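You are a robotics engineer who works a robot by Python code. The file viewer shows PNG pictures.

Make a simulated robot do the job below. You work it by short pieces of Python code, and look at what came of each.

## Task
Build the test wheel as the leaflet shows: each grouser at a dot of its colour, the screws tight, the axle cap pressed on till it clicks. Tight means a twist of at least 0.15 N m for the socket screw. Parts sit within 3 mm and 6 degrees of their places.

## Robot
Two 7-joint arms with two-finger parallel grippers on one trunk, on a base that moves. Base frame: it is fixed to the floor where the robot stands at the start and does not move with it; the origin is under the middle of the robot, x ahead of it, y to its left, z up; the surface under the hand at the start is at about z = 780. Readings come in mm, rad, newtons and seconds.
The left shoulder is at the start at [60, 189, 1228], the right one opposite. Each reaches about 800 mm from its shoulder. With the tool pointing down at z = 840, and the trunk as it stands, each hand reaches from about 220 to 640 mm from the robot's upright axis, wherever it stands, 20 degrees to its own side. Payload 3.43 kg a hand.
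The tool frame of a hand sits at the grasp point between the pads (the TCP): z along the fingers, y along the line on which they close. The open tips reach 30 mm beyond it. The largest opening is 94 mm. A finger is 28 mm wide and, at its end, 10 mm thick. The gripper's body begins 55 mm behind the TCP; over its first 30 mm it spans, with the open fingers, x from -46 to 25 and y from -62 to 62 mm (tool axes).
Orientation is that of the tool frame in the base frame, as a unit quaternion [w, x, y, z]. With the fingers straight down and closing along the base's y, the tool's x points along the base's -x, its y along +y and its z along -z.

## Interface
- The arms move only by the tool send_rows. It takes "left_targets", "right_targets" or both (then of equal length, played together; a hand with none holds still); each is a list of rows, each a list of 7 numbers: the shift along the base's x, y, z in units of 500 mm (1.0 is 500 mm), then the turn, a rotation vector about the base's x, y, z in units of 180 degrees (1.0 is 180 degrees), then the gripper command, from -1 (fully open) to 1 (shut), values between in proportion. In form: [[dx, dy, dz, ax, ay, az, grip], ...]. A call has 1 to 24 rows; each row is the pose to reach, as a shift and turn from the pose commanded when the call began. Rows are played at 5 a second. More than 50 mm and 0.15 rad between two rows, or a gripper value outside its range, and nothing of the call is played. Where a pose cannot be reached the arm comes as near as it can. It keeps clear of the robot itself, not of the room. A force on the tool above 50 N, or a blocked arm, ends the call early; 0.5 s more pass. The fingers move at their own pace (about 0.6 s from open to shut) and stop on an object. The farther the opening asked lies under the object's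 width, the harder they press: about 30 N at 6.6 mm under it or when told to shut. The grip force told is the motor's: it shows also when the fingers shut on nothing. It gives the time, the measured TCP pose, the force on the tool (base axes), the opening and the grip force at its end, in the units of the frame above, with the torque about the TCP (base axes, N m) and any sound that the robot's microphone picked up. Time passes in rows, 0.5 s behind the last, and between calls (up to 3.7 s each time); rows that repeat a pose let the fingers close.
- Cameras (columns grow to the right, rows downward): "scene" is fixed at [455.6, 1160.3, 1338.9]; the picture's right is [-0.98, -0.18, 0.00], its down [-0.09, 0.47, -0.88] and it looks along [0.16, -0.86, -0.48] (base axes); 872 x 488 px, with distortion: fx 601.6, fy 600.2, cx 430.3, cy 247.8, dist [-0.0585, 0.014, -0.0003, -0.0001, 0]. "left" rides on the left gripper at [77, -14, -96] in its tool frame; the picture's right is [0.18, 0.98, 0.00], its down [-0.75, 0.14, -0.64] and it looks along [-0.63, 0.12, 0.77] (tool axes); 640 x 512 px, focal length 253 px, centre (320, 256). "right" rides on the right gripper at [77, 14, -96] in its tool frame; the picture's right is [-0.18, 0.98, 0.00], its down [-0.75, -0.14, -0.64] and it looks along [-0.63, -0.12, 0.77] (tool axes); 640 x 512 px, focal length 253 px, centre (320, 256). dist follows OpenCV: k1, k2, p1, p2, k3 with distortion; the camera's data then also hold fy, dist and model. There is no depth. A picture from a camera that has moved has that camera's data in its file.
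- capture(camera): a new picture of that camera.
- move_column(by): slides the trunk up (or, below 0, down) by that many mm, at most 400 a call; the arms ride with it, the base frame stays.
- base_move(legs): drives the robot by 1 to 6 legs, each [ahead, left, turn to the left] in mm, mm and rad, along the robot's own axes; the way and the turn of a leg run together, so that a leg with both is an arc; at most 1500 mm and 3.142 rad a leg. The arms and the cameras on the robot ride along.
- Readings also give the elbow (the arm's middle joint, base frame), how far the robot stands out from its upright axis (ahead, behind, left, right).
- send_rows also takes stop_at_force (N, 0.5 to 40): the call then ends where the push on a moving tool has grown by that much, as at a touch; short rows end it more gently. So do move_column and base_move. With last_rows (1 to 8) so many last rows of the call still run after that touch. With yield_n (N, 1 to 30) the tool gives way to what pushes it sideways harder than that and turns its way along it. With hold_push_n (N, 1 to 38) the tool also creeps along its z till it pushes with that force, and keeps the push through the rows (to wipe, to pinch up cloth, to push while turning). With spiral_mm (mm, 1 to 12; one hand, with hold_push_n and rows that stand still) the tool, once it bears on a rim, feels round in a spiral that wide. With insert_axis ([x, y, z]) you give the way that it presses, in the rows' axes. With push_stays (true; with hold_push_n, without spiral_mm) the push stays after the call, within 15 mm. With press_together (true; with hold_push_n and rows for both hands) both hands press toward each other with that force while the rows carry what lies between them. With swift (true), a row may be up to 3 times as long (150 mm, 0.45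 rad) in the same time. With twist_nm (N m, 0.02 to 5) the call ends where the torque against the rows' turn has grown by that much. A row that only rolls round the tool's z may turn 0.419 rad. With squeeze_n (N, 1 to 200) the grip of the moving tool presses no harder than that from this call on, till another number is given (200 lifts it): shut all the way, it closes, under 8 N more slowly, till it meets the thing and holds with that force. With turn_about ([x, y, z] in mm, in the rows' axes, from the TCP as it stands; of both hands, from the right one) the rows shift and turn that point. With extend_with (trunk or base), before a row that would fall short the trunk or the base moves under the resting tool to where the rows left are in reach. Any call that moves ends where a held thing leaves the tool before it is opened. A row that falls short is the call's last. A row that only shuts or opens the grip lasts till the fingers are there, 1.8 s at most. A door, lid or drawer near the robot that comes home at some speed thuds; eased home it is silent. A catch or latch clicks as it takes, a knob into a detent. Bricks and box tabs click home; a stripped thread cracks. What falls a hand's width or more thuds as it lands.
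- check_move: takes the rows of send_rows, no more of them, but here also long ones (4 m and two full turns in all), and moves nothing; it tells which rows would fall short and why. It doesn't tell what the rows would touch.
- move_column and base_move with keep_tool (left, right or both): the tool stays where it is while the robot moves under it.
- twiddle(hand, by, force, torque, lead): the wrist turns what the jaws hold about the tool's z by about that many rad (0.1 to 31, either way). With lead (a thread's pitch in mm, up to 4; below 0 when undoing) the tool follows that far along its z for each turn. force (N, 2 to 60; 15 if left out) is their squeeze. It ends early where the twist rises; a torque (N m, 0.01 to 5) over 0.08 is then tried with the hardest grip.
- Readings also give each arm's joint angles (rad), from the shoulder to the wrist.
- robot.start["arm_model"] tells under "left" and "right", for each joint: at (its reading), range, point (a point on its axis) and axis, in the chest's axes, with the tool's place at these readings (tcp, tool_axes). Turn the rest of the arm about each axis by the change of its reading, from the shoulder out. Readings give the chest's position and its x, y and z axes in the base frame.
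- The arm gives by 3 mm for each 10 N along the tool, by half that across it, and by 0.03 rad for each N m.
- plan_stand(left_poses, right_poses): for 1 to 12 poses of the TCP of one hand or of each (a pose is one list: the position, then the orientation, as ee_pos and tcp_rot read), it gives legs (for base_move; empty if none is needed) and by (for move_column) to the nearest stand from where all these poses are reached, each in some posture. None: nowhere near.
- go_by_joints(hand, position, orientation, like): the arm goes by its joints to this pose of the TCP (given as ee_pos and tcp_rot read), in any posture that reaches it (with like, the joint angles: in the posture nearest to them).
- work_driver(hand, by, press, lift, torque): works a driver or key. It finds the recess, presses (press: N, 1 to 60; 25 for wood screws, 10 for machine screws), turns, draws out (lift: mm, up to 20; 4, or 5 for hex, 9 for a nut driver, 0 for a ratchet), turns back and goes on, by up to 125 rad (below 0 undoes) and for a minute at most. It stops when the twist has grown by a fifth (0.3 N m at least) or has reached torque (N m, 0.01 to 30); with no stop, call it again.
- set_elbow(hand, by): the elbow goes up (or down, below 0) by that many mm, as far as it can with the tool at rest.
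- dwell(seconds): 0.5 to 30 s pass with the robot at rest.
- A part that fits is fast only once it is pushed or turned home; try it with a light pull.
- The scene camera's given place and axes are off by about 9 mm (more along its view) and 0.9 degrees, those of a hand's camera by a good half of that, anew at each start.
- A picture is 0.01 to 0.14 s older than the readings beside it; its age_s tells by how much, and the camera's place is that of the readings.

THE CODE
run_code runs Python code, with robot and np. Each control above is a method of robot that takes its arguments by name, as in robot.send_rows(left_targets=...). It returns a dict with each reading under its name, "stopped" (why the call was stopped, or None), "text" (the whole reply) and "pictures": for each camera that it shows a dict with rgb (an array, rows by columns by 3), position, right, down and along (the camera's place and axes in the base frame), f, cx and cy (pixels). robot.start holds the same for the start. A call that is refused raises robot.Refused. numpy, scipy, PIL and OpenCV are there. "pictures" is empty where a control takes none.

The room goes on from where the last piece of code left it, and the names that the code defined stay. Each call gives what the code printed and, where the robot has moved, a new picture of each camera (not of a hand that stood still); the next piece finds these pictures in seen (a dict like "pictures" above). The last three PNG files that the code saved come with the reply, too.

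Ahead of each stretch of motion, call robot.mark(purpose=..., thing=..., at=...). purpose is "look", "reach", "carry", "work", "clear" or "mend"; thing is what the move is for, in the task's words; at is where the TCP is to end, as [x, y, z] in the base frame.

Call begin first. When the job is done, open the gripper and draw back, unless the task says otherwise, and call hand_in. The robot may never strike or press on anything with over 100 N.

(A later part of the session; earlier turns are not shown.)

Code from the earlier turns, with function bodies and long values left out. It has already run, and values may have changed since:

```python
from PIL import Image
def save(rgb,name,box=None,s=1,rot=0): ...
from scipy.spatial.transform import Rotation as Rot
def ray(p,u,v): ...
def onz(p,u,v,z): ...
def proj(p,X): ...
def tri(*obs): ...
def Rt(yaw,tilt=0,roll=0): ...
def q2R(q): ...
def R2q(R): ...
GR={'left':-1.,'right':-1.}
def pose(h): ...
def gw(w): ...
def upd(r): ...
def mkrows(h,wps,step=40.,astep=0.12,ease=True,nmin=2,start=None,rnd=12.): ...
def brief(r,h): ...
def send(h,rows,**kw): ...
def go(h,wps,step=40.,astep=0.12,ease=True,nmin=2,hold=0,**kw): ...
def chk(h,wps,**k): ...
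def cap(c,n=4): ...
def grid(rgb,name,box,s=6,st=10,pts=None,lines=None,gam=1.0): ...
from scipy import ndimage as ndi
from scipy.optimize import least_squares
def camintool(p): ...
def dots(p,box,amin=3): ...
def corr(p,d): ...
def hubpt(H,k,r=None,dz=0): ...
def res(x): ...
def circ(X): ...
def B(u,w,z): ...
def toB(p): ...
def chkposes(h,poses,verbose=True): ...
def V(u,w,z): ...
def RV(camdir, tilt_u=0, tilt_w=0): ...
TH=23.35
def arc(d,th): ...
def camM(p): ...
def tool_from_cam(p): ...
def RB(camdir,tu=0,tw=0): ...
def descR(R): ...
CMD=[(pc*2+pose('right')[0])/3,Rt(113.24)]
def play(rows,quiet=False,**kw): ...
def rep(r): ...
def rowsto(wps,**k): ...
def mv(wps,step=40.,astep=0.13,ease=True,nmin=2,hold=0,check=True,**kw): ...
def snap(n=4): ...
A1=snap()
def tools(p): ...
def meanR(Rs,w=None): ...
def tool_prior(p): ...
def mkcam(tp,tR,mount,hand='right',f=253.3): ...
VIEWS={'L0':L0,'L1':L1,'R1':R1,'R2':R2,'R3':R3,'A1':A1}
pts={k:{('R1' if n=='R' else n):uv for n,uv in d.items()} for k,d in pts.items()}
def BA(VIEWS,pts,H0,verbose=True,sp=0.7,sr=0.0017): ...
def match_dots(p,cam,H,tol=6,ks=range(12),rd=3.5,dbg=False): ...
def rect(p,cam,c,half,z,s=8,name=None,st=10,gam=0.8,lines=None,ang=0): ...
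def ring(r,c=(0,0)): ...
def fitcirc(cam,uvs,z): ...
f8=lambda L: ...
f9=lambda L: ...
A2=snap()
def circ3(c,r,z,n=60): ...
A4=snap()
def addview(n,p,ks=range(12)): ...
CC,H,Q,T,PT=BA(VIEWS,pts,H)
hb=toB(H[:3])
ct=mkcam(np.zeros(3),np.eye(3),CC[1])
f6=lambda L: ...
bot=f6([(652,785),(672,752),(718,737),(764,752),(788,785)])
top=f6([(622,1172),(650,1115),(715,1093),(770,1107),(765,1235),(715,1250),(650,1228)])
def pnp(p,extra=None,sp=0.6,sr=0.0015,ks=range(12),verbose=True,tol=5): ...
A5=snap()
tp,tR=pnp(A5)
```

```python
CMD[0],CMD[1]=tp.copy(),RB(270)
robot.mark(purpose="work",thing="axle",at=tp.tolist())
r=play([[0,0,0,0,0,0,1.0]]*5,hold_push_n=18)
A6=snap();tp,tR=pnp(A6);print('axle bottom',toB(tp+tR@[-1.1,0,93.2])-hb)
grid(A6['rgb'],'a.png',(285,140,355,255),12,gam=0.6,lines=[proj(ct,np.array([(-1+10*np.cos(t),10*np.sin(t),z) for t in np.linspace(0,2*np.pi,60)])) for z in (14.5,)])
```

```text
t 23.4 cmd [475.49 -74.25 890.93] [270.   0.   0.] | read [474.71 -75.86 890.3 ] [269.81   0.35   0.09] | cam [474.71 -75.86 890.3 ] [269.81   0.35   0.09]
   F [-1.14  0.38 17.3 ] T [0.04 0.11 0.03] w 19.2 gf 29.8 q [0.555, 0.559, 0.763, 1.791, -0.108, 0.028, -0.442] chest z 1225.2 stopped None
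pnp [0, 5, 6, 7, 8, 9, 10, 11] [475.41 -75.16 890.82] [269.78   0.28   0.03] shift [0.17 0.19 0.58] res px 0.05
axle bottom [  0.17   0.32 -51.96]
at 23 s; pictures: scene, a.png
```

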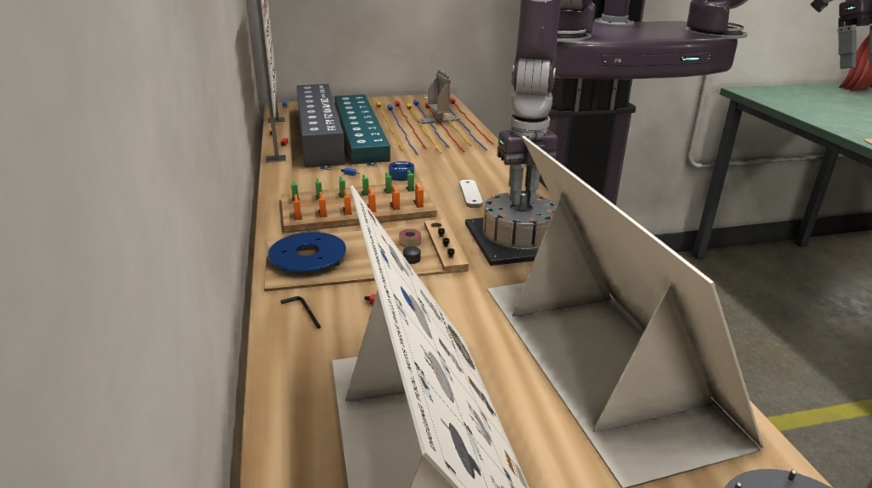

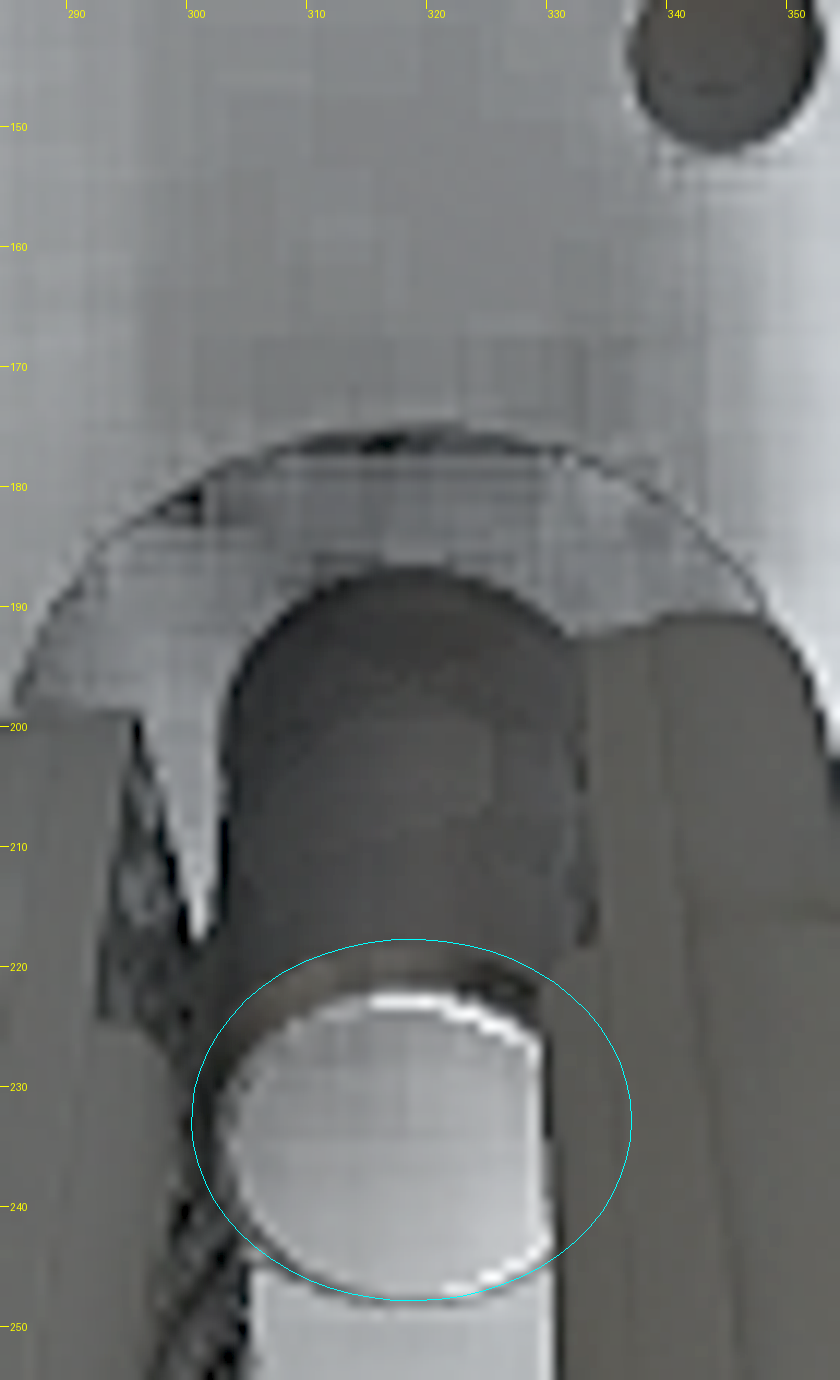

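```python
def edges(p,cam,curve,normals,score,rng=2.5,sign=0,nst=41,minmag=4):
    "curve: Nx3 world pts; normals Nx3; returns uv of the strongest edges along the normals"
    t=np.linspace(-rng,rng,nst);X=curve[:,None]+t[None,:,None]*normals[:,None]
    uv=proj(cam,X.reshape(-1,3)).reshape(len(curve),nst,2)
    prof=ndi.map_coordinates(score,[uv[...,1],uv[...,0]],order=3,mode='nearest')
    g=np.gradient(prof,t,axis=1);g=np.abs(g) if sign==0 else g*sign;out=[]
    for i in range(len(curve)):
        j=np.argmax(g[i])
        if j in(0,nst-1) or g[i,j]<minmag or not(2<uv[i,j,0]<637 and 2<uv[i,j,1]<509): continue
        a,b,c=g[i,j-1:j+2];d=0.5*(a-c)/(a-2*b+c) if a-2*b+c!=0 else 0
        out.append([*(uv[i,j]+d*(uv[i,j+1]-uv[i,j-1])/2),g[i,j],i])
    return np.array(out).reshape(-1,4)
def onzv(cam,uv,z):
    uv=np.atleast_2d(uv);d=((uv[:,0]-cam['cx'])/cam['f'])[:,None]*cam['right']+((uv[:,1]-cam['cy'])/cam['f'])[:,None]*cam['down']+cam['along']
    return cam['position']+d*((z-cam['position'][2])/d[:,2])[:,None]
def circle_edges(p,cam,c,r,z,score,sign=0,rng=2.0,a0=0,a1=360,n=48,minmag=4):
    t=np.radians(np.linspace(a0,a1,n,endpoint=False)+TH);N=np.c_[np.cos(t),np.sin(t),0*t]
    return edges(p,cam,B(c[0],c[1],z)+r*N,N,score,rng,sign,minmag=minmag)
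def fit3(obs,c,r,z,fixz=False,fixr=False):
    def f(x):
        zz=z if fixz else x[2];rr_=r if fixr else x[3]
        return np.concatenate([np.linalg.norm(onzv(cam,e[:,:2],zz)[:,:2]-x[:2],axis=1)-rr_ for cam,e in obs]+[[1e-3*(x[2]-z),1e-3*(x[3]-r)]])
    s=least_squares(f,[*B(*c,0)[:2],z,r],loss='soft_l1',f_scale=0.15);x=s.x
    return np.r_[toB([x[0],x[1],z if fixz else x[2]]),r if fixr else x[3]],round(float(np.median(np.abs(s.fun))),3),len(s.fun)-2
red=lambda p:p['rgb'][...,0].astype(float)-p['rgb'][...,1]
gray=lambda p:p['rgb'].astype(float).mean(2)
for n in ('A1','A2','A4'): VIEWS[n]['cam']=Q[n]
for rr_,sg in ((17.4,-1),(13.5,1)):
    print(fit3([(p['cam'],circle_edges(p,p['cam'],(685.3,-97),rr_,802.7,red(p),sg,minmag=15)) for p in (A1,A4,A5)],(685.3,-97),rr_,802.7))
grid(A5['rgb'],'a.png',(0,60,230,300),7,gam=0.7,lines=[proj(A5['cam'],circ3((685.3,-97),21,z)) for z in (802.7,784)])
```

```text
(array([685.38, -96.27, 803.16,  17.59]), 0.065, 132)
(array([685.34, -96.34, 803.24,  13.44]), 0.099, 130)
at 23 s; pictures: a.png
```

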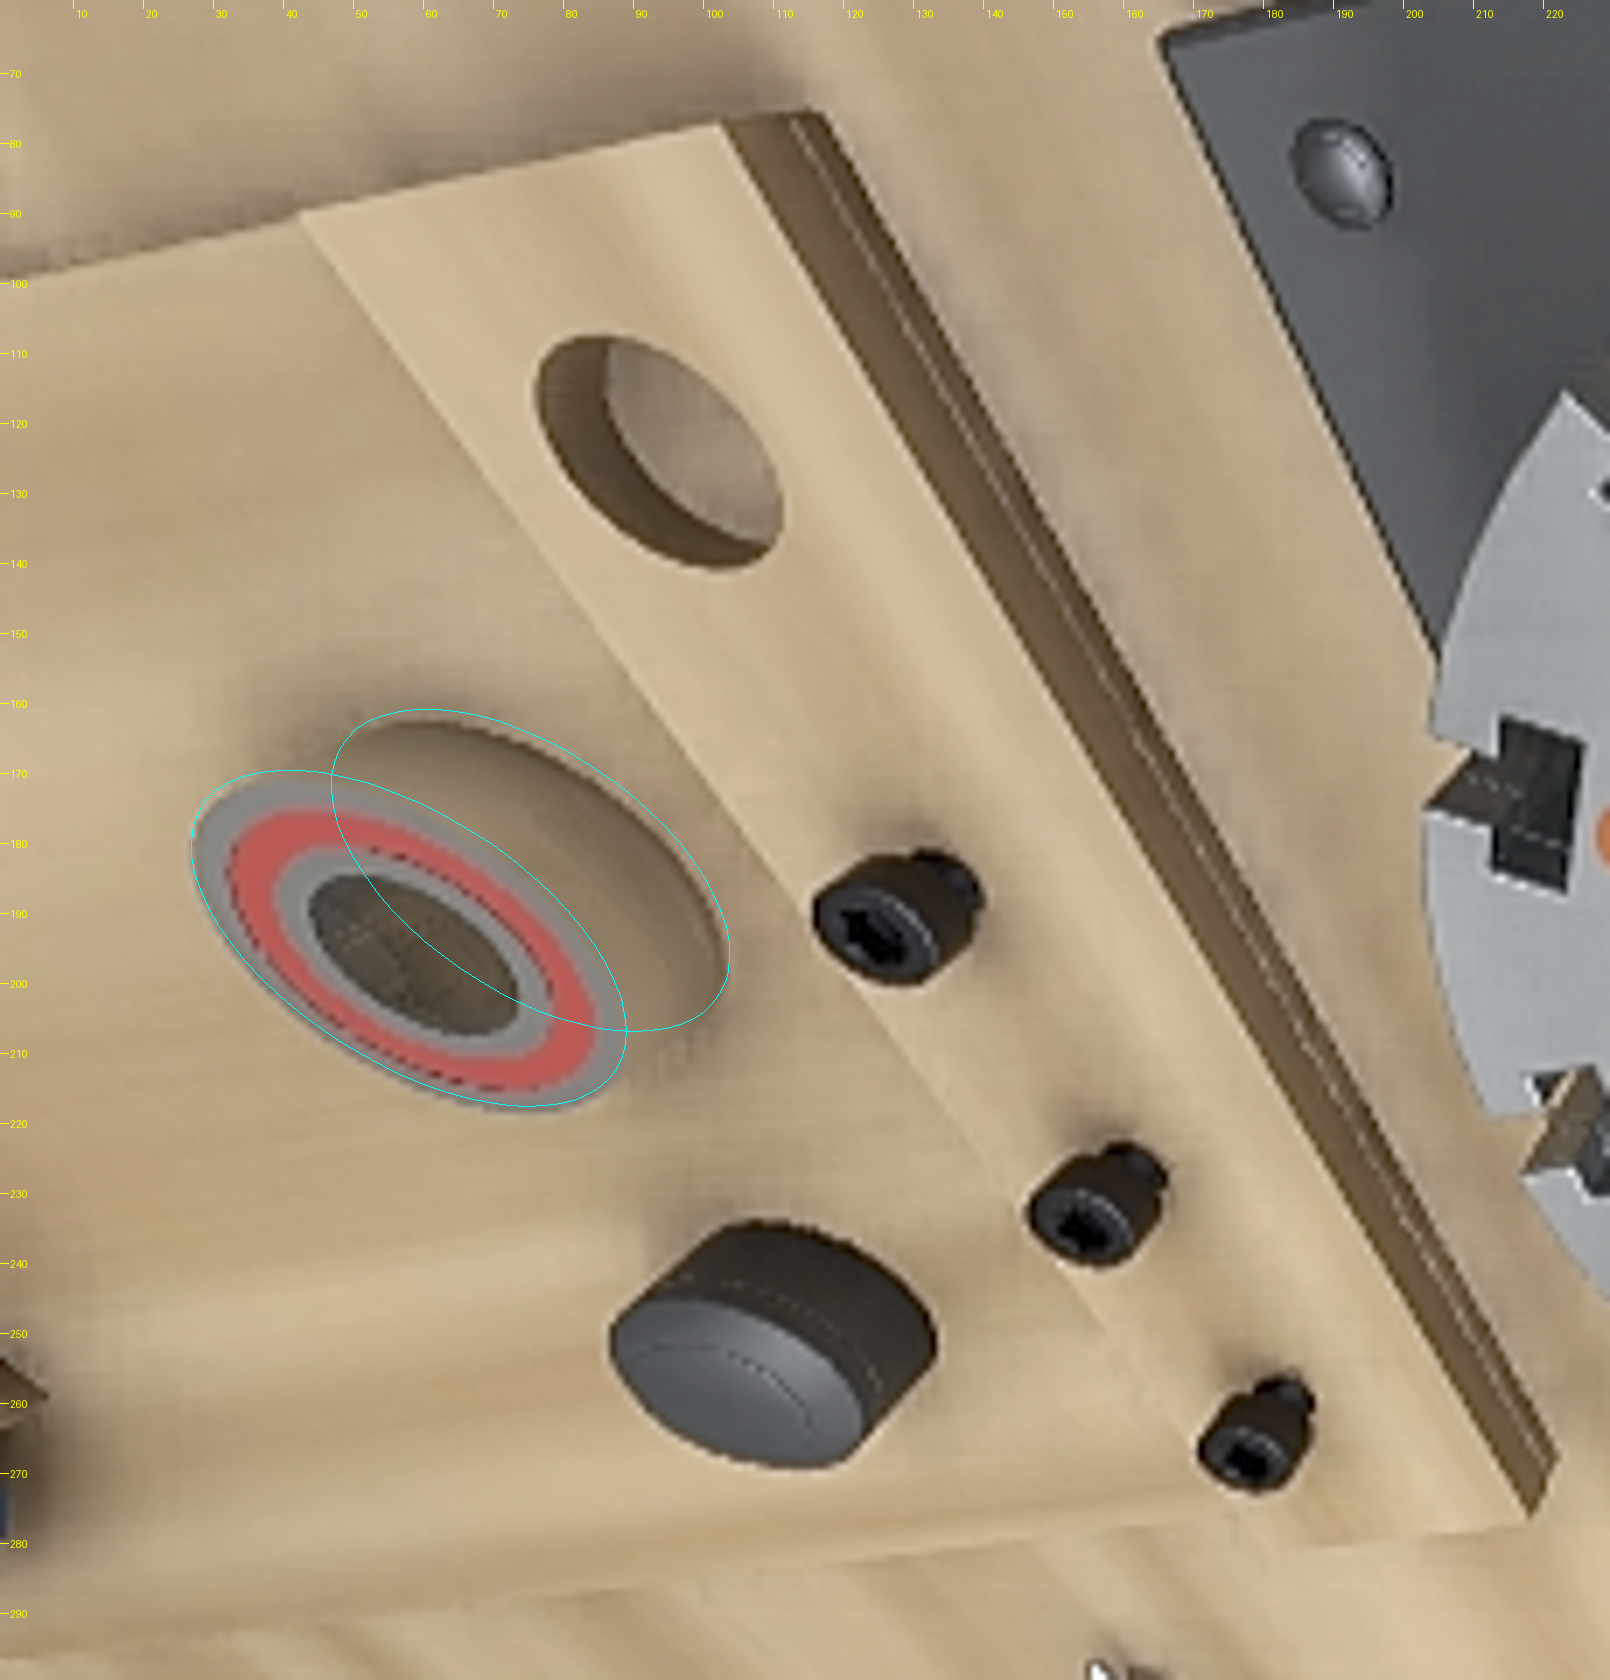

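```python
def release_and(wps,wopen,mark=None,**k):
    "open in place, then follow wps in the same call"
    GR['right']=gw(wopen);kw={a:k.pop(a) for a in list(k) if a not in('step','astep','ease','nmin')}
    k.setdefault('astep',0.13)
    rows=[[0,0,0,0,0,0,gw(wopen)]]+rowsto(wps,**k);assert len(rows)<=24,len(rows)
    t=robot.check_move(right_targets=rows)['text'];assert t.startswith('every row'),t
    return play(rows,**kw)
BR=(685.4,-96.3)
CMD[0]=tp-np.array([0,0,2.5])
robot.mark(purpose="clear",thing="axle",at=B(hb[0],hb[1],925).tolist())
r=release_and([(B(hb[0],hb[1]-1,925),RB(270),gw(36))],32,step=25)
robot.mark(purpose="reach",thing="bearing",at=B(*BR,825.7).tolist())
r=mv([(B(600,-88,925),RB(270),gw(50)),(B(675,-95,885),RB(270),gw(54)),(B(*BR,852),RB(270),gw(54))],step=36)
B1=snap();tp,tR=pnp(B1)
print(fit3([(B1['cam'],circle_edges(B1,B1['cam'],BR,17.6,803.2,red(B1),-1,minmag=15))],BR,17.6,803.2,fixz=True))
```

```text
t 25.8 cmd [475.69 -75.33 925.  ] [270.   0.   0.] | read [476.47 -75.32 921.4 ] [269.75  -0.16   0.03] | cam [476.47 -75.32 921.4 ] [269.75  -0.16   0.03]
   F [ 0.62 -0.59 -0.1 ] T [-0.03 -0.03  0.01] w 35.3 gf 0.1 q [0.56, 0.483, 0.691, 1.892, 0.049, 0.077, -0.606] chest z 1223.1 stopped None
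t 28.1 cmd [685.4 -96.3 852. ] [270.   0.   0.] | read [687.1  -96.32 849.1 ] [269.81   0.     0.  ] | cam [687.1  -96.32 849.1 ] [269.81   0.     0.  ]
   F [ 0.14 -0.17 -0.3 ] T [ 0.    0.   -0.01] w 54.1 gf 0.0 q [1.016, 0.99, 0.478, 1.295, -0.005, 0.379, -1.007] chest z 1223.8 stopped None
pnp [] [686.79 -95.62 849.45] [269.73   0.03  -0.08] shift [0. 0. 0.] res px 0.00
(array([685.4 , -95.7 , 803.2 ,  17.52]), 0.054, 48)
at 28 s; pictures: scene, right
```

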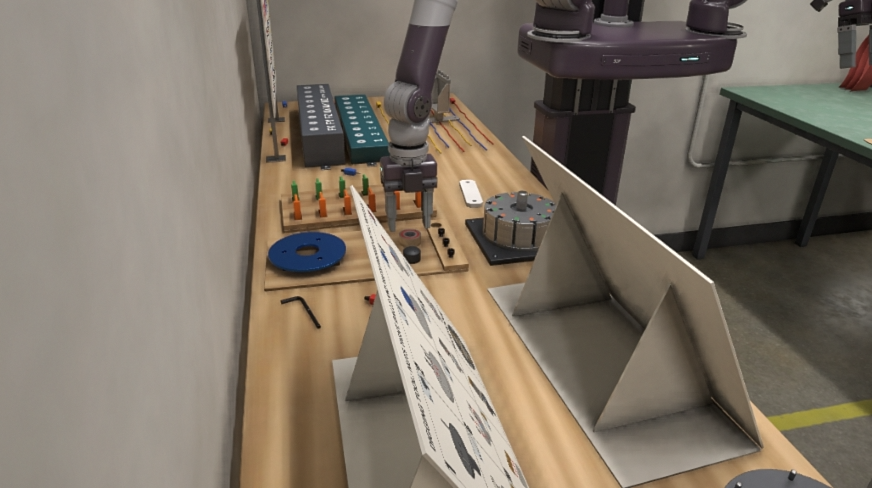

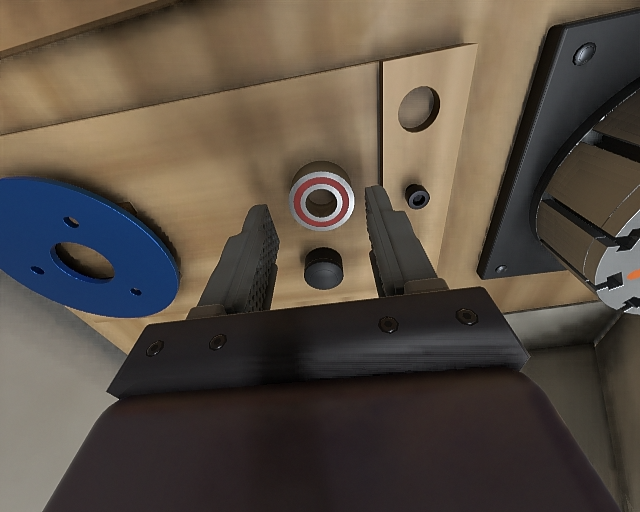

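```python
CMD[0],CMD[1]=tp.copy(),RB(269.76)
rows=rowsto([(B(685.4,-95.7,825.6),RB(270),gw(52))],step=14);rows+=[rows[-1][:6]+[gw(50)],rows[-1][:6]+[1.0]]
r=play(rows)
B2=snap();tp,tR=pnp(B2)
print(fit3([(B2['cam'],circle_edges(B2,B2['cam'],BR,17.6,803.2,red(B2),-1,minmag=15))],BR,17.6,803.2,fixz=True))
grid(B2['rgb'],'a.png',(240,150,400,290),8,gam=0.7)
```

```text
t 31.2 cmd [685.4 -95.7 825.6] [270.   0.   0.] | read [685.1  -97.41 825.5 ] [270.32  -0.26  -0.44] | cam [685.1  -97.41 825.5 ] [270.32  -0.26  -0.44]
   F [0.21 0.24 0.3 ] T [-0.02 -0.   -0.01] w 40.8 gf 30.0 q [1.014, 1.063, 0.476, 1.243, -0.009, 0.365, -1.012] chest z 1223.7 stopped None
pnp [] [685.3  -96.77 825.51] [270.31  -0.27  -0.49] shift [0. 0. 0.] res px 0.00
(array([685.45, -96.22, 803.2 ,  17.65]), 0.064, 48)
at 31 s; pictures: scene, right, a.png
```

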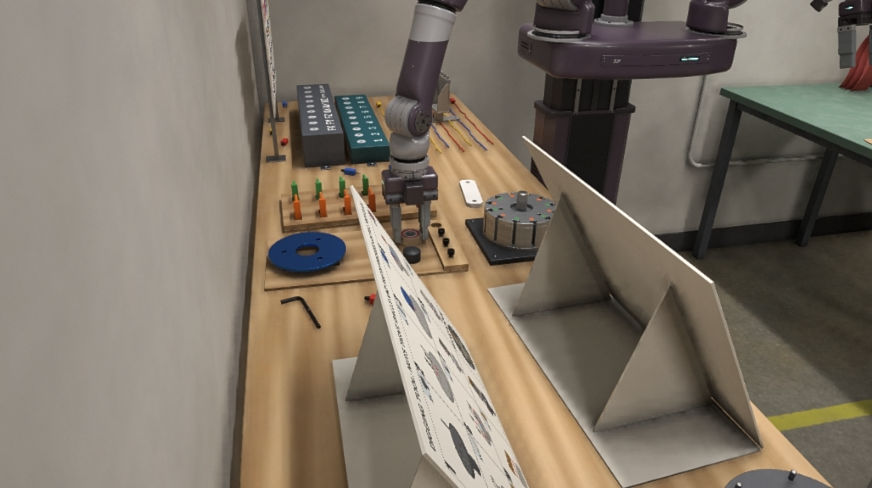

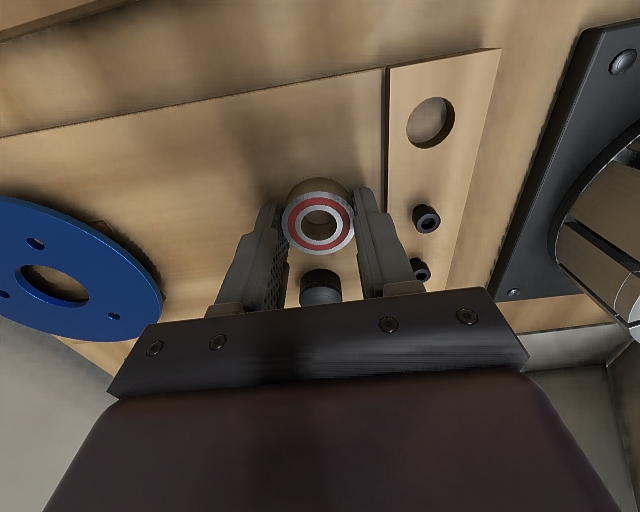

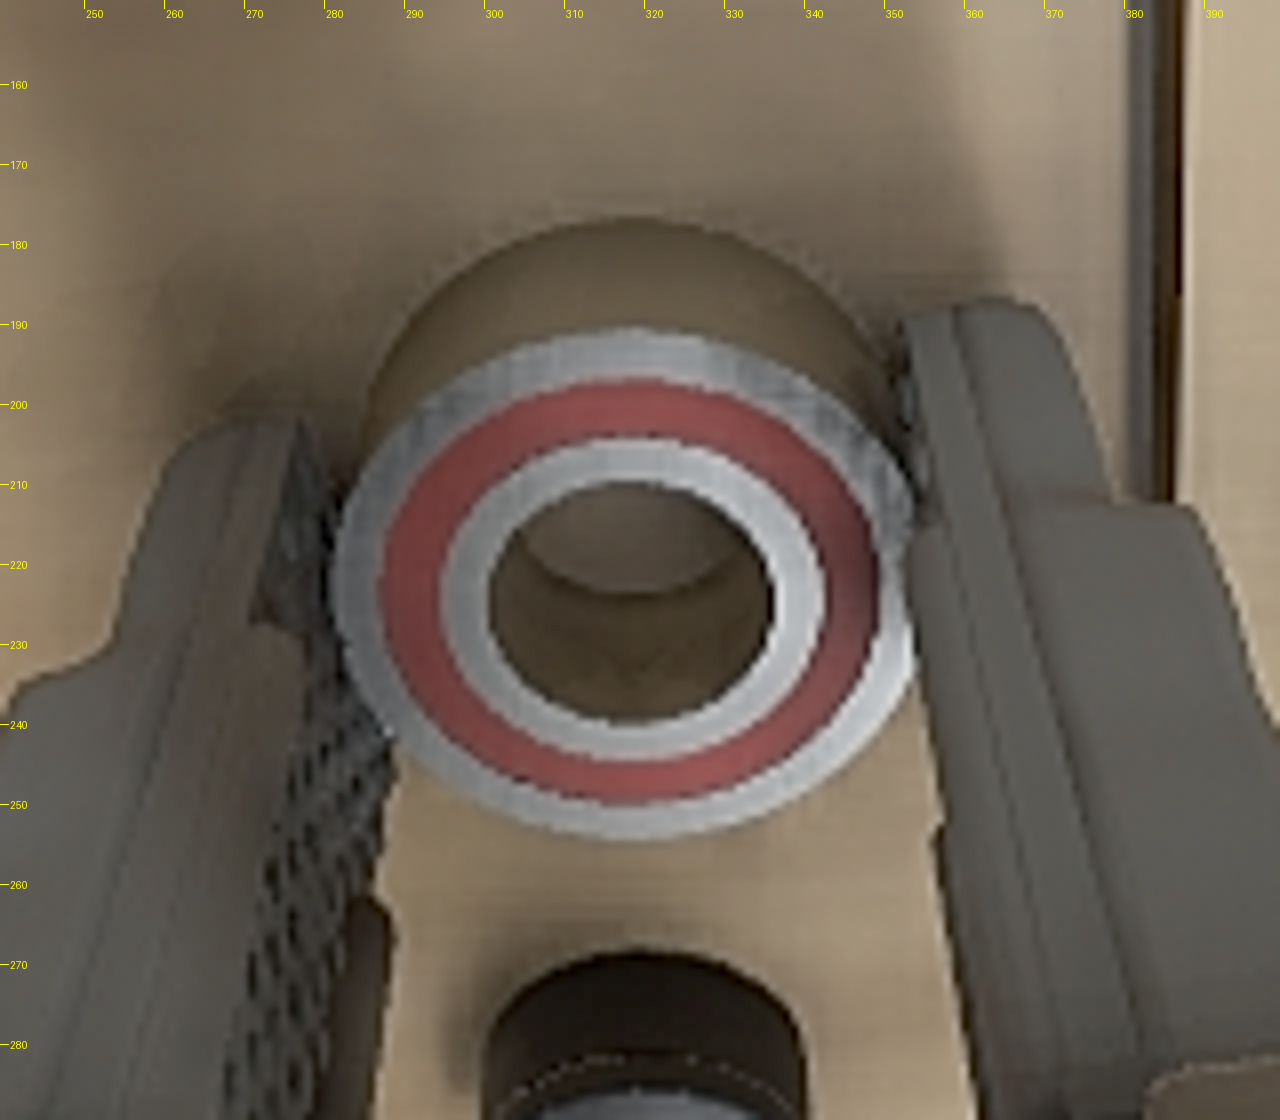

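```python
def ring_in_tool(p,r,c0,z0,score,sign,rng=1.5,fixz=True,a0=0,a1=360,minmag=12):
    ct=mkcam(np.zeros(3),np.eye(3),CC[1]);t=np.radians(np.linspace(a0,a1,60,endpoint=False));N=np.c_[np.cos(t),np.sin(t),0*t]
    e=edges(p,ct,np.r_[c0,z0]+r*N,N,score,rng,sign,minmag=minmag)
    def f(x): return np.r_[np.linalg.norm(onzv(ct,e[:,:2],z0 if fixz else x[2])[:,:2]-x[:2],axis=1)-(x[3] if fixz else r),1e-3*(x[2]-z0),1e-3*(x[3]-r)]
    s=least_squares(f,[*c0,z0,r],loss='soft_l1',f_scale=.15);return s.x,round(float(np.median(np.abs(s.fun))),3),len(e)
print(ring_in_tool(B2,17.6,(-.7,0),22.3,red(B2),-1),ring_in_tool(B2,17.6,(-.7,0),22.3,red(B2),-1,fixz=False))
robot.mark(purpose="carry",thing="bearing",at=B(hb[0],hb[1],882).tolist())
r=mv([(B(683,-95.5,860),),(B(640,-91,912),),(B(560,-83,934),),(B(hb[0],hb[1]-0.3,923.5),)],step=34)
B3=snap();tp,tR=pnp(B3)
x,e,n=ring_in_tool(B3,17.6,(-.7,0),22.3,red(B3),-1);print(x,e,n)
print('bearing bottom rel hub',toB(tp+tR@[x[0],x[1],40.3])-hb)
grid(B3['rgb'],'a.png',(240,130,400,270),8,gam=0.7,lines=[proj(B3['cam'],circ3(hb,10,hb[2]+28))])
```

```text
(array([-0.76, -0.28, 22.3 , 17.71]), 0.058, 60) (array([-0.27, -0.19, 21.54, 17.6 ]), 0.058, 60)
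t 33.8 cmd [475.69 -74.63 923.5 ] [270.   0.   0.] | read [474.85 -76.8  923.  ] [270.32  -0.06  -0.32] | cam [474.85 -76.8  923.  ] [270.32  -0.06  -0.32]
   F [-0.67  0.72 -0.9 ] T [0.01 0.01 0.01] w 40.8 gf 30.0 q [0.552, 0.461, 0.717, 1.88, -0.012, 0.089, -0.545] chest z 1223.8 stopped None
pnp [0, 6, 7, 8, 9, 10, 11] [473.99 -76.16 923.54] [270.3   -0.11  -0.33] shift [-0.47  0.24  0.54] res px 0.07
[-0.8  -0.33 22.3  17.67] 0.072 60
bearing bottom rel hub [-1.45 -1.25 33.66]
at 34 s; pictures: scene, right, a.png
```

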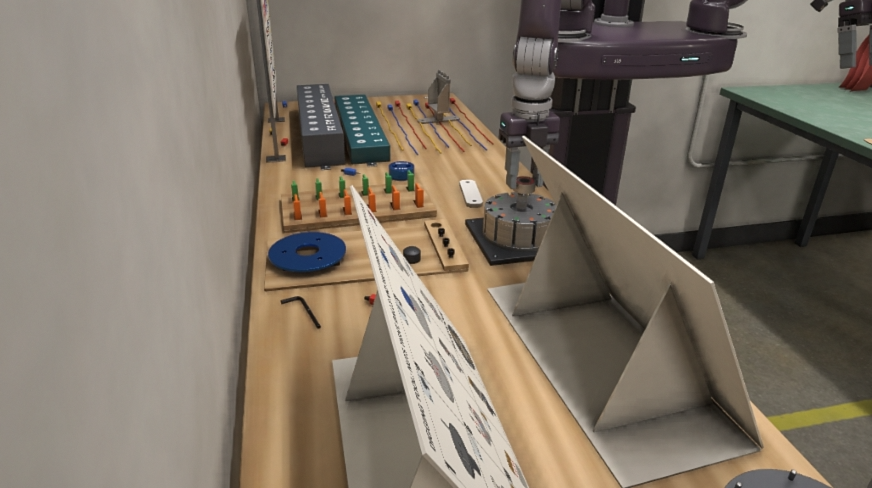

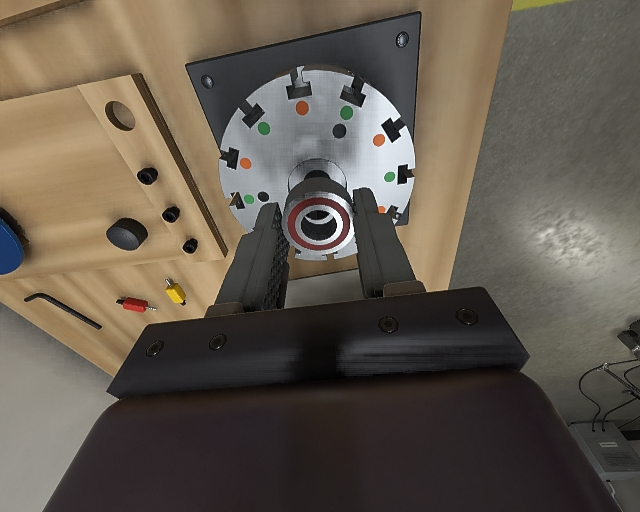

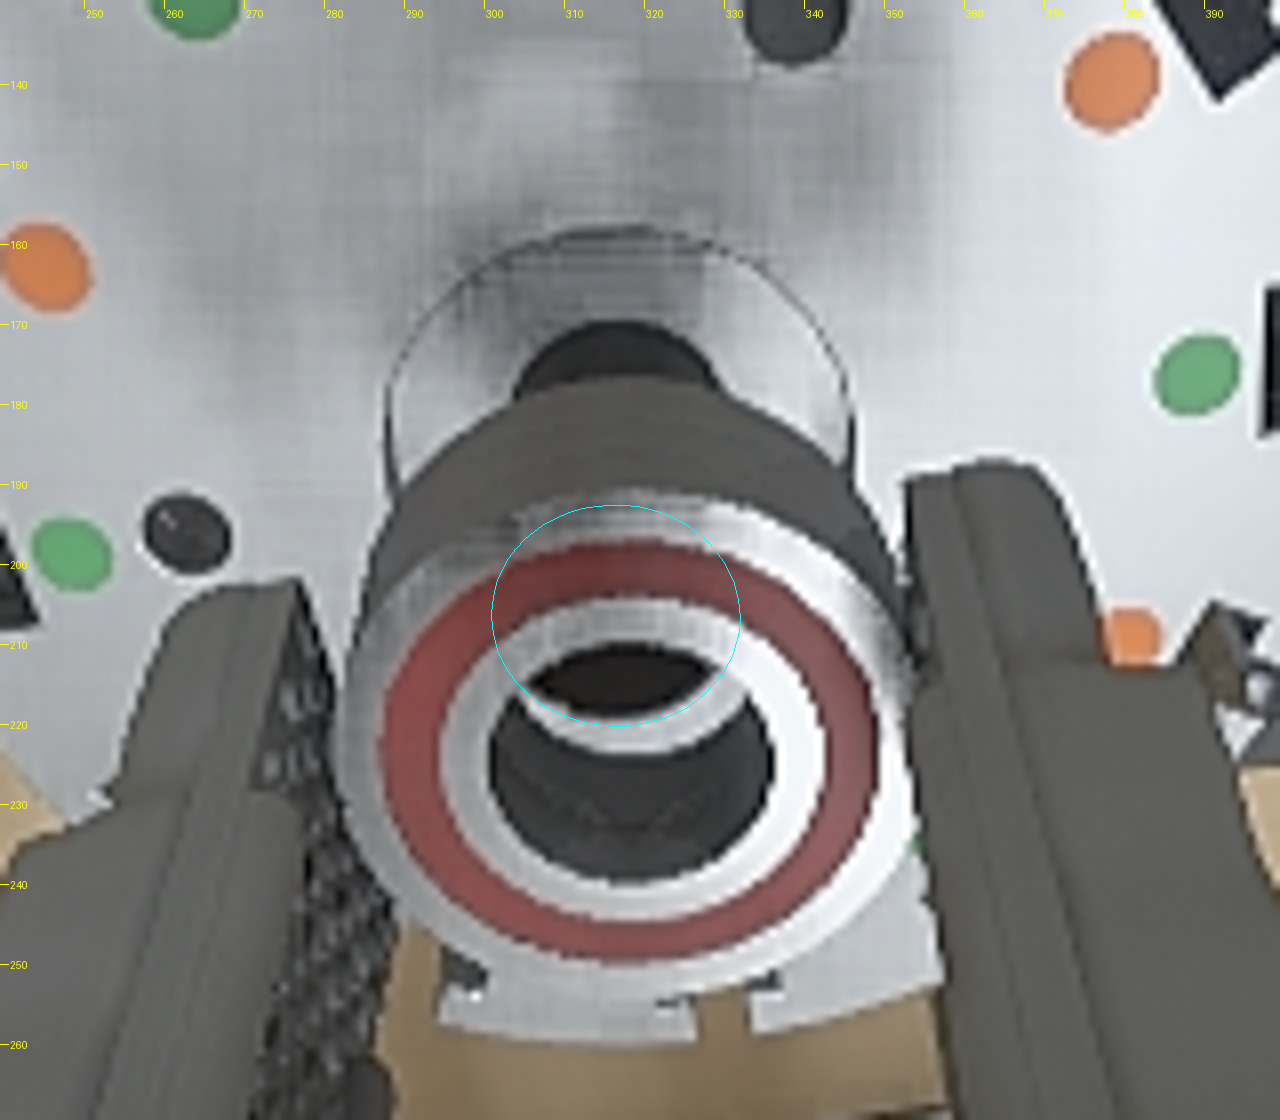

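```python
CMD[0]=tp.copy()
t0=toB(tp)+np.array([1.3,1.15,0])
r=mv([(B(t0[0],t0[1],920.5),),(B(t0[0],t0[1],879.5),)],step=4,ease=False,stop_at_force=8)
B4=snap();tp,tR=pnp(B4)
x,e,n=ring_in_tool(B4,17.6,(-.7,0),22.3,red(B4),-1);print(x,e,n)
print('bearing bottom rel hub',toB(tp+tR@[x[0],x[1],40.3])-hb)
```

```text
t 36.5 cmd [475.29 -75.01 879.5 ] [270.   0.   0.] | read [475.53 -73.71 880.3 ] [270.32   0.03  -0.25] | cam [475.53 -73.71 880.3 ] [270.32   0.03  -0.25]
   F [ 0.59 -0.91  1.1 ] T [-0.   -0.05 -0.04] w 40.8 gf 29.5 q [0.552, 0.571, 0.78, 1.763, -0.042, 0.031, -0.515] chest z 1219.9 stopped None
pnp [0, 2, 3, 6, 7, 8, 9, 10, 11] [475.54 -73.89 880.67] [270.25  -0.    -0.3 ] shift [-0.65 -0.12 -0.09] res px 0.07
[-0.83 -0.35 22.3  17.69] 0.06 46
bearing bottom rel hub [ 0.2   1.06 -9.21]
at 36 s; pictures: scene, right
```

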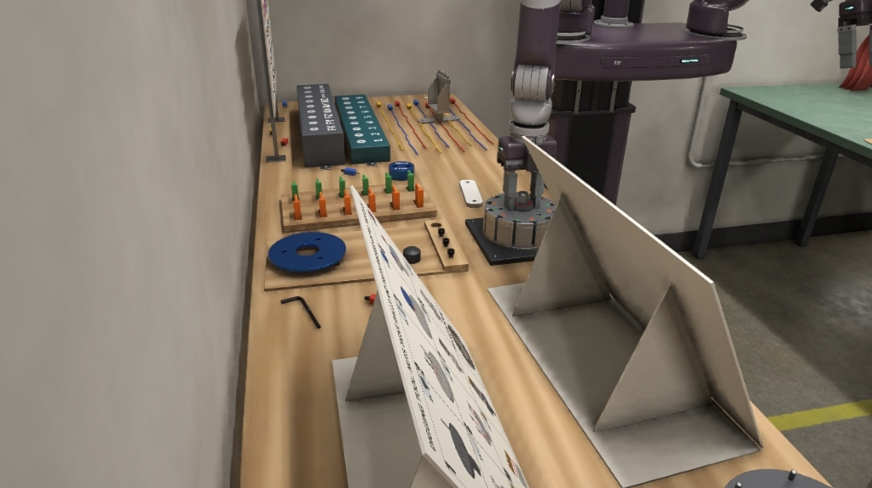

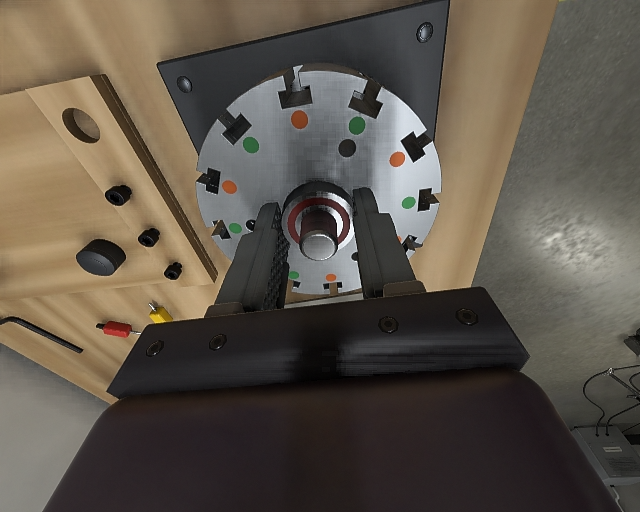

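```python
robot.mark(purpose="work",thing="bearing",at=tp.tolist())
r=play([[0,0,0,0,0,0,1.0]]*4,hold_push_n=15)
B5=snap();tp,tR=pnp(B5)
print(ring_in_tool(B5,17.6,(-.7,0),22.3,red(B5),-1),ring_in_tool(B5,17.6,(-.7,0),22.3,red(B5),-1,fixz=False))
grid(B5['rgb'],'a.png',(240,150,400,290),8,gam=0.7)
def rk(p,box,name): grid(p['rgb'],name,box,6,gam=0.8)
grid(A2['rgb'],'b.png',(0,0,340,130),5.5,gam=0.8)
```

```text
t 37.4 cmd [475.29 -75.01 879.5 ] [270.   0.   0.] | read [475.49 -73.8  880.2 ] [270.32   0.06  -0.1 ] | cam [475.49 -73.8  880.2 ] [270.32   0.06  -0.1 ]
   F [ 1.51  0.22 13.4 ] T [0.02 0.15 0.01] w 40.8 gf 29.7 q [0.553, 0.583, 0.763, 1.773, -0.009, 0.023, -0.548] chest z 1220.7 stopped None
pnp [0, 2, 3, 6, 7, 8, 9, 10, 11] [475.51 -73.95 880.58] [270.25   0.05  -0.09] shift [ 0.3  -0.21  0.14] res px 0.10
(array([-0.86, -0.33, 22.3 , 17.7 ]), 0.072, 45) (array([-0.41, -0.25, 21.6 , 17.6 ]), 0.071, 45)
at 37 s; pictures: scene, a.png, b.png
```

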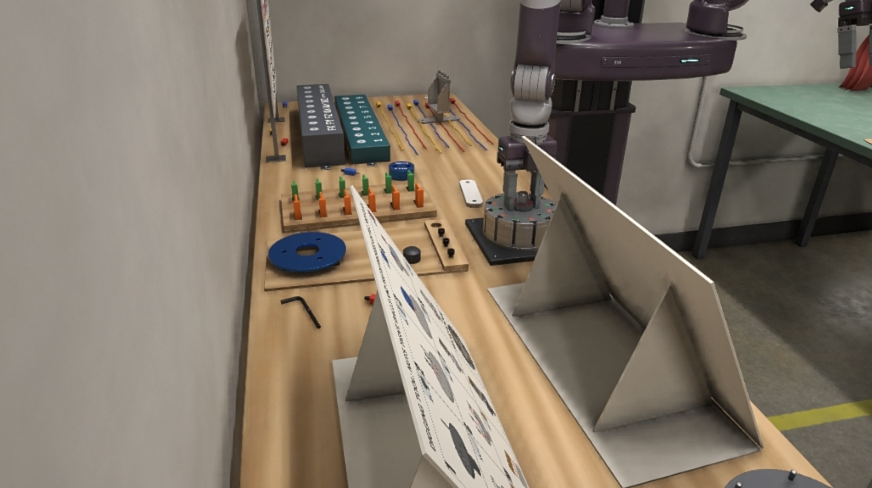

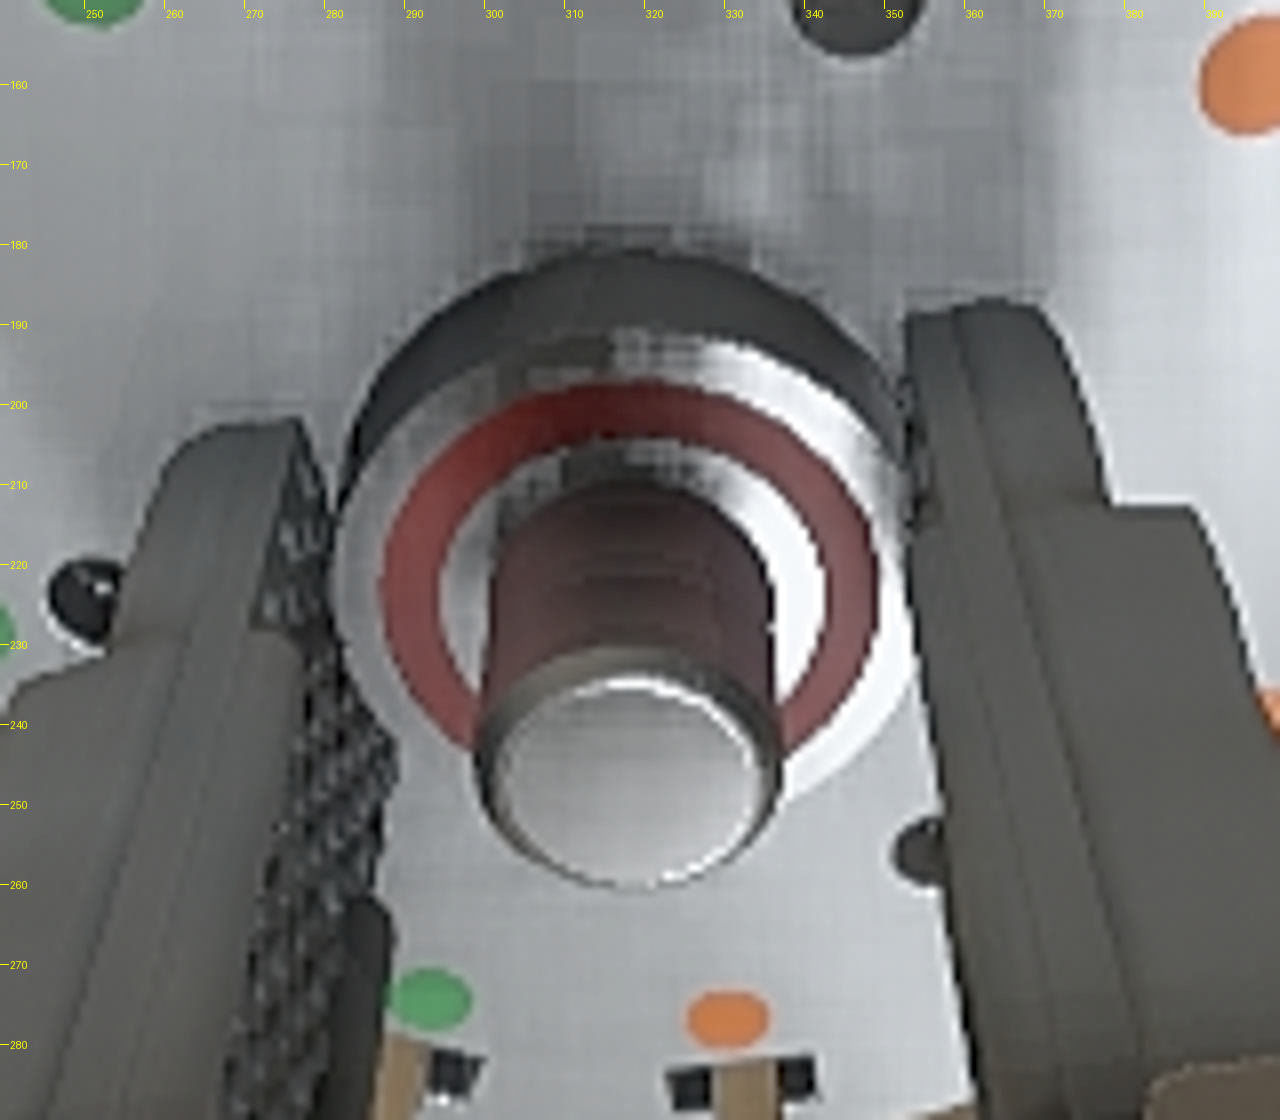

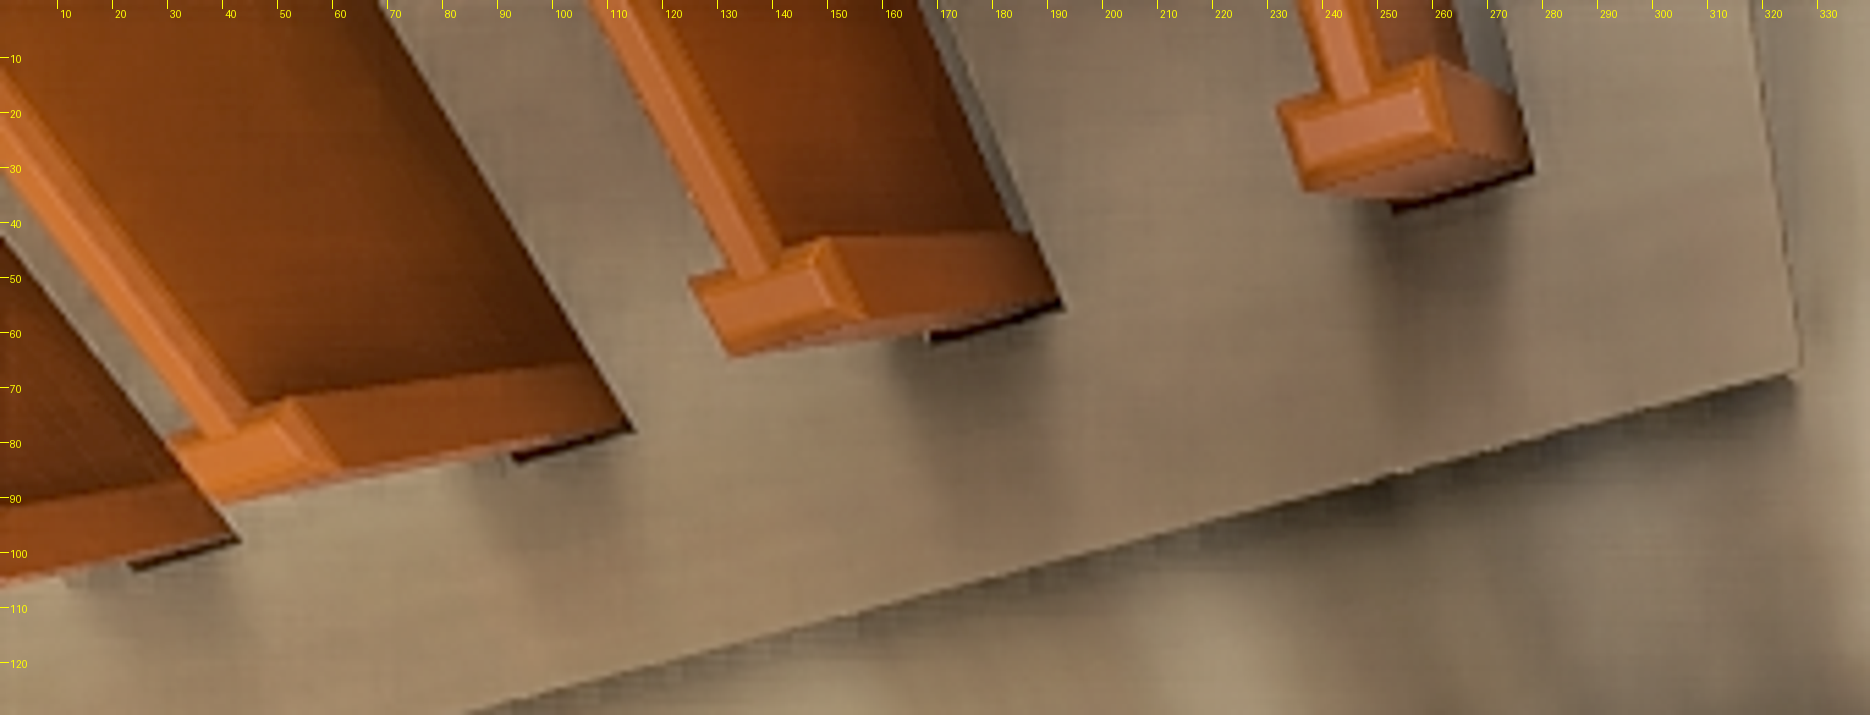

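```python
ims=[rect(p,p['cam'],(662,-232),42,z,9,gam=0.7) for z in (832,) for p in (A1,A2)]
W=Image.new('RGB',(ims[0].width*2,ims[0].height));[W.paste(im,(i*im.width,0)) for i,im in enumerate(ims)];W.save('a.png')
Sc=Q['S'];
for n,d in {'o1':{'S':(419.7,189),'L1':(62,191.5),'R1':(398.5,281)},'g1':{'S':(410.4,173.4),'L1':(21,190.7),'L0':(94,248.8),'R1':(362,296.3)},
 'o2':{'S':(395.5,191),'L1':(83,208.7)},'o3':{'S':(371,193.3),'L1':(100.6,223.7)},'o4':{'S':(346.5,195.6),'L1':(116,236.7)},
 'g2':{'S':(388,175.4),'L1':(45.5,207.8)},'g3':{'S':(365,177.5),'L1':(66,222.7)},'g4':{'S':(341.5,179.6),'L1':(83,235.3)},'g5':{'S':(318,181.8),'L1':(98.5,246.5)},
 'o1tip':{'S':(416,183),'L1':(45,191.5),'R1':(383.5,285.5)},'g1tip':{'S':(408.5,170),'L1':(10.5,191.3),'L0':(83,250.5),'R1':(355.5,298.5)}}.items():
    X,e=tri(*[(Q[k],*uv) for k,uv in d.items()]);print(n,toB(X),np.round(e,1))
print([toB(onz(Sc,*uv,832.5)).round(1).tolist() for uv in [(321.7,197.8),(296.3,200.2),(293.7,184)]])
print('rack top',toB(tri((A2['cam'],327,67),(A1['cam'],315.5,61))[0]),toB(tri((A2['cam'],327,67),(Q['R1'],397.5,255))[0]))
```

```text
o1 [ 638.51 -224.97  834.03] [1.1 1.9 1. ]
g1 [ 640.86 -312.11  833.5 ] [1.5 1.7 1.2 0.8]
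o2 [ 688.44 -223.97  833.66] [2. 2.]
o3 [ 738.71 -223.49  833.7 ] [1.7 1.7]
o4 [ 788.28 -221.75  834.32] [1.4 1.4]
g2 [ 689.88 -309.5   833.69] [1.8 1.8]
g3 [ 739.88 -307.95  833.9 ] [1.6 1.6]
g4 [ 789.95 -308.94  833.2 ] [1.5 1.5]
g5 [ 839.52 -307.26  833.39] [1.3 1.3]
o1tip [ 638.3  -258.95  833.26] [1.4 0.3 1.7]
g1tip [ 639.74 -329.64  835.4 ] [1.7 0.9 0.7 1.8]
[[837.5, -228.9, 832.5], [887.5, -227.9, 832.5], [890.2, -311.6, 832.5]]
rack top [ 608.02 -204.07  809.46] [ 607.81 -203.73  794.13]
at 37 s; pictures: a.png
```

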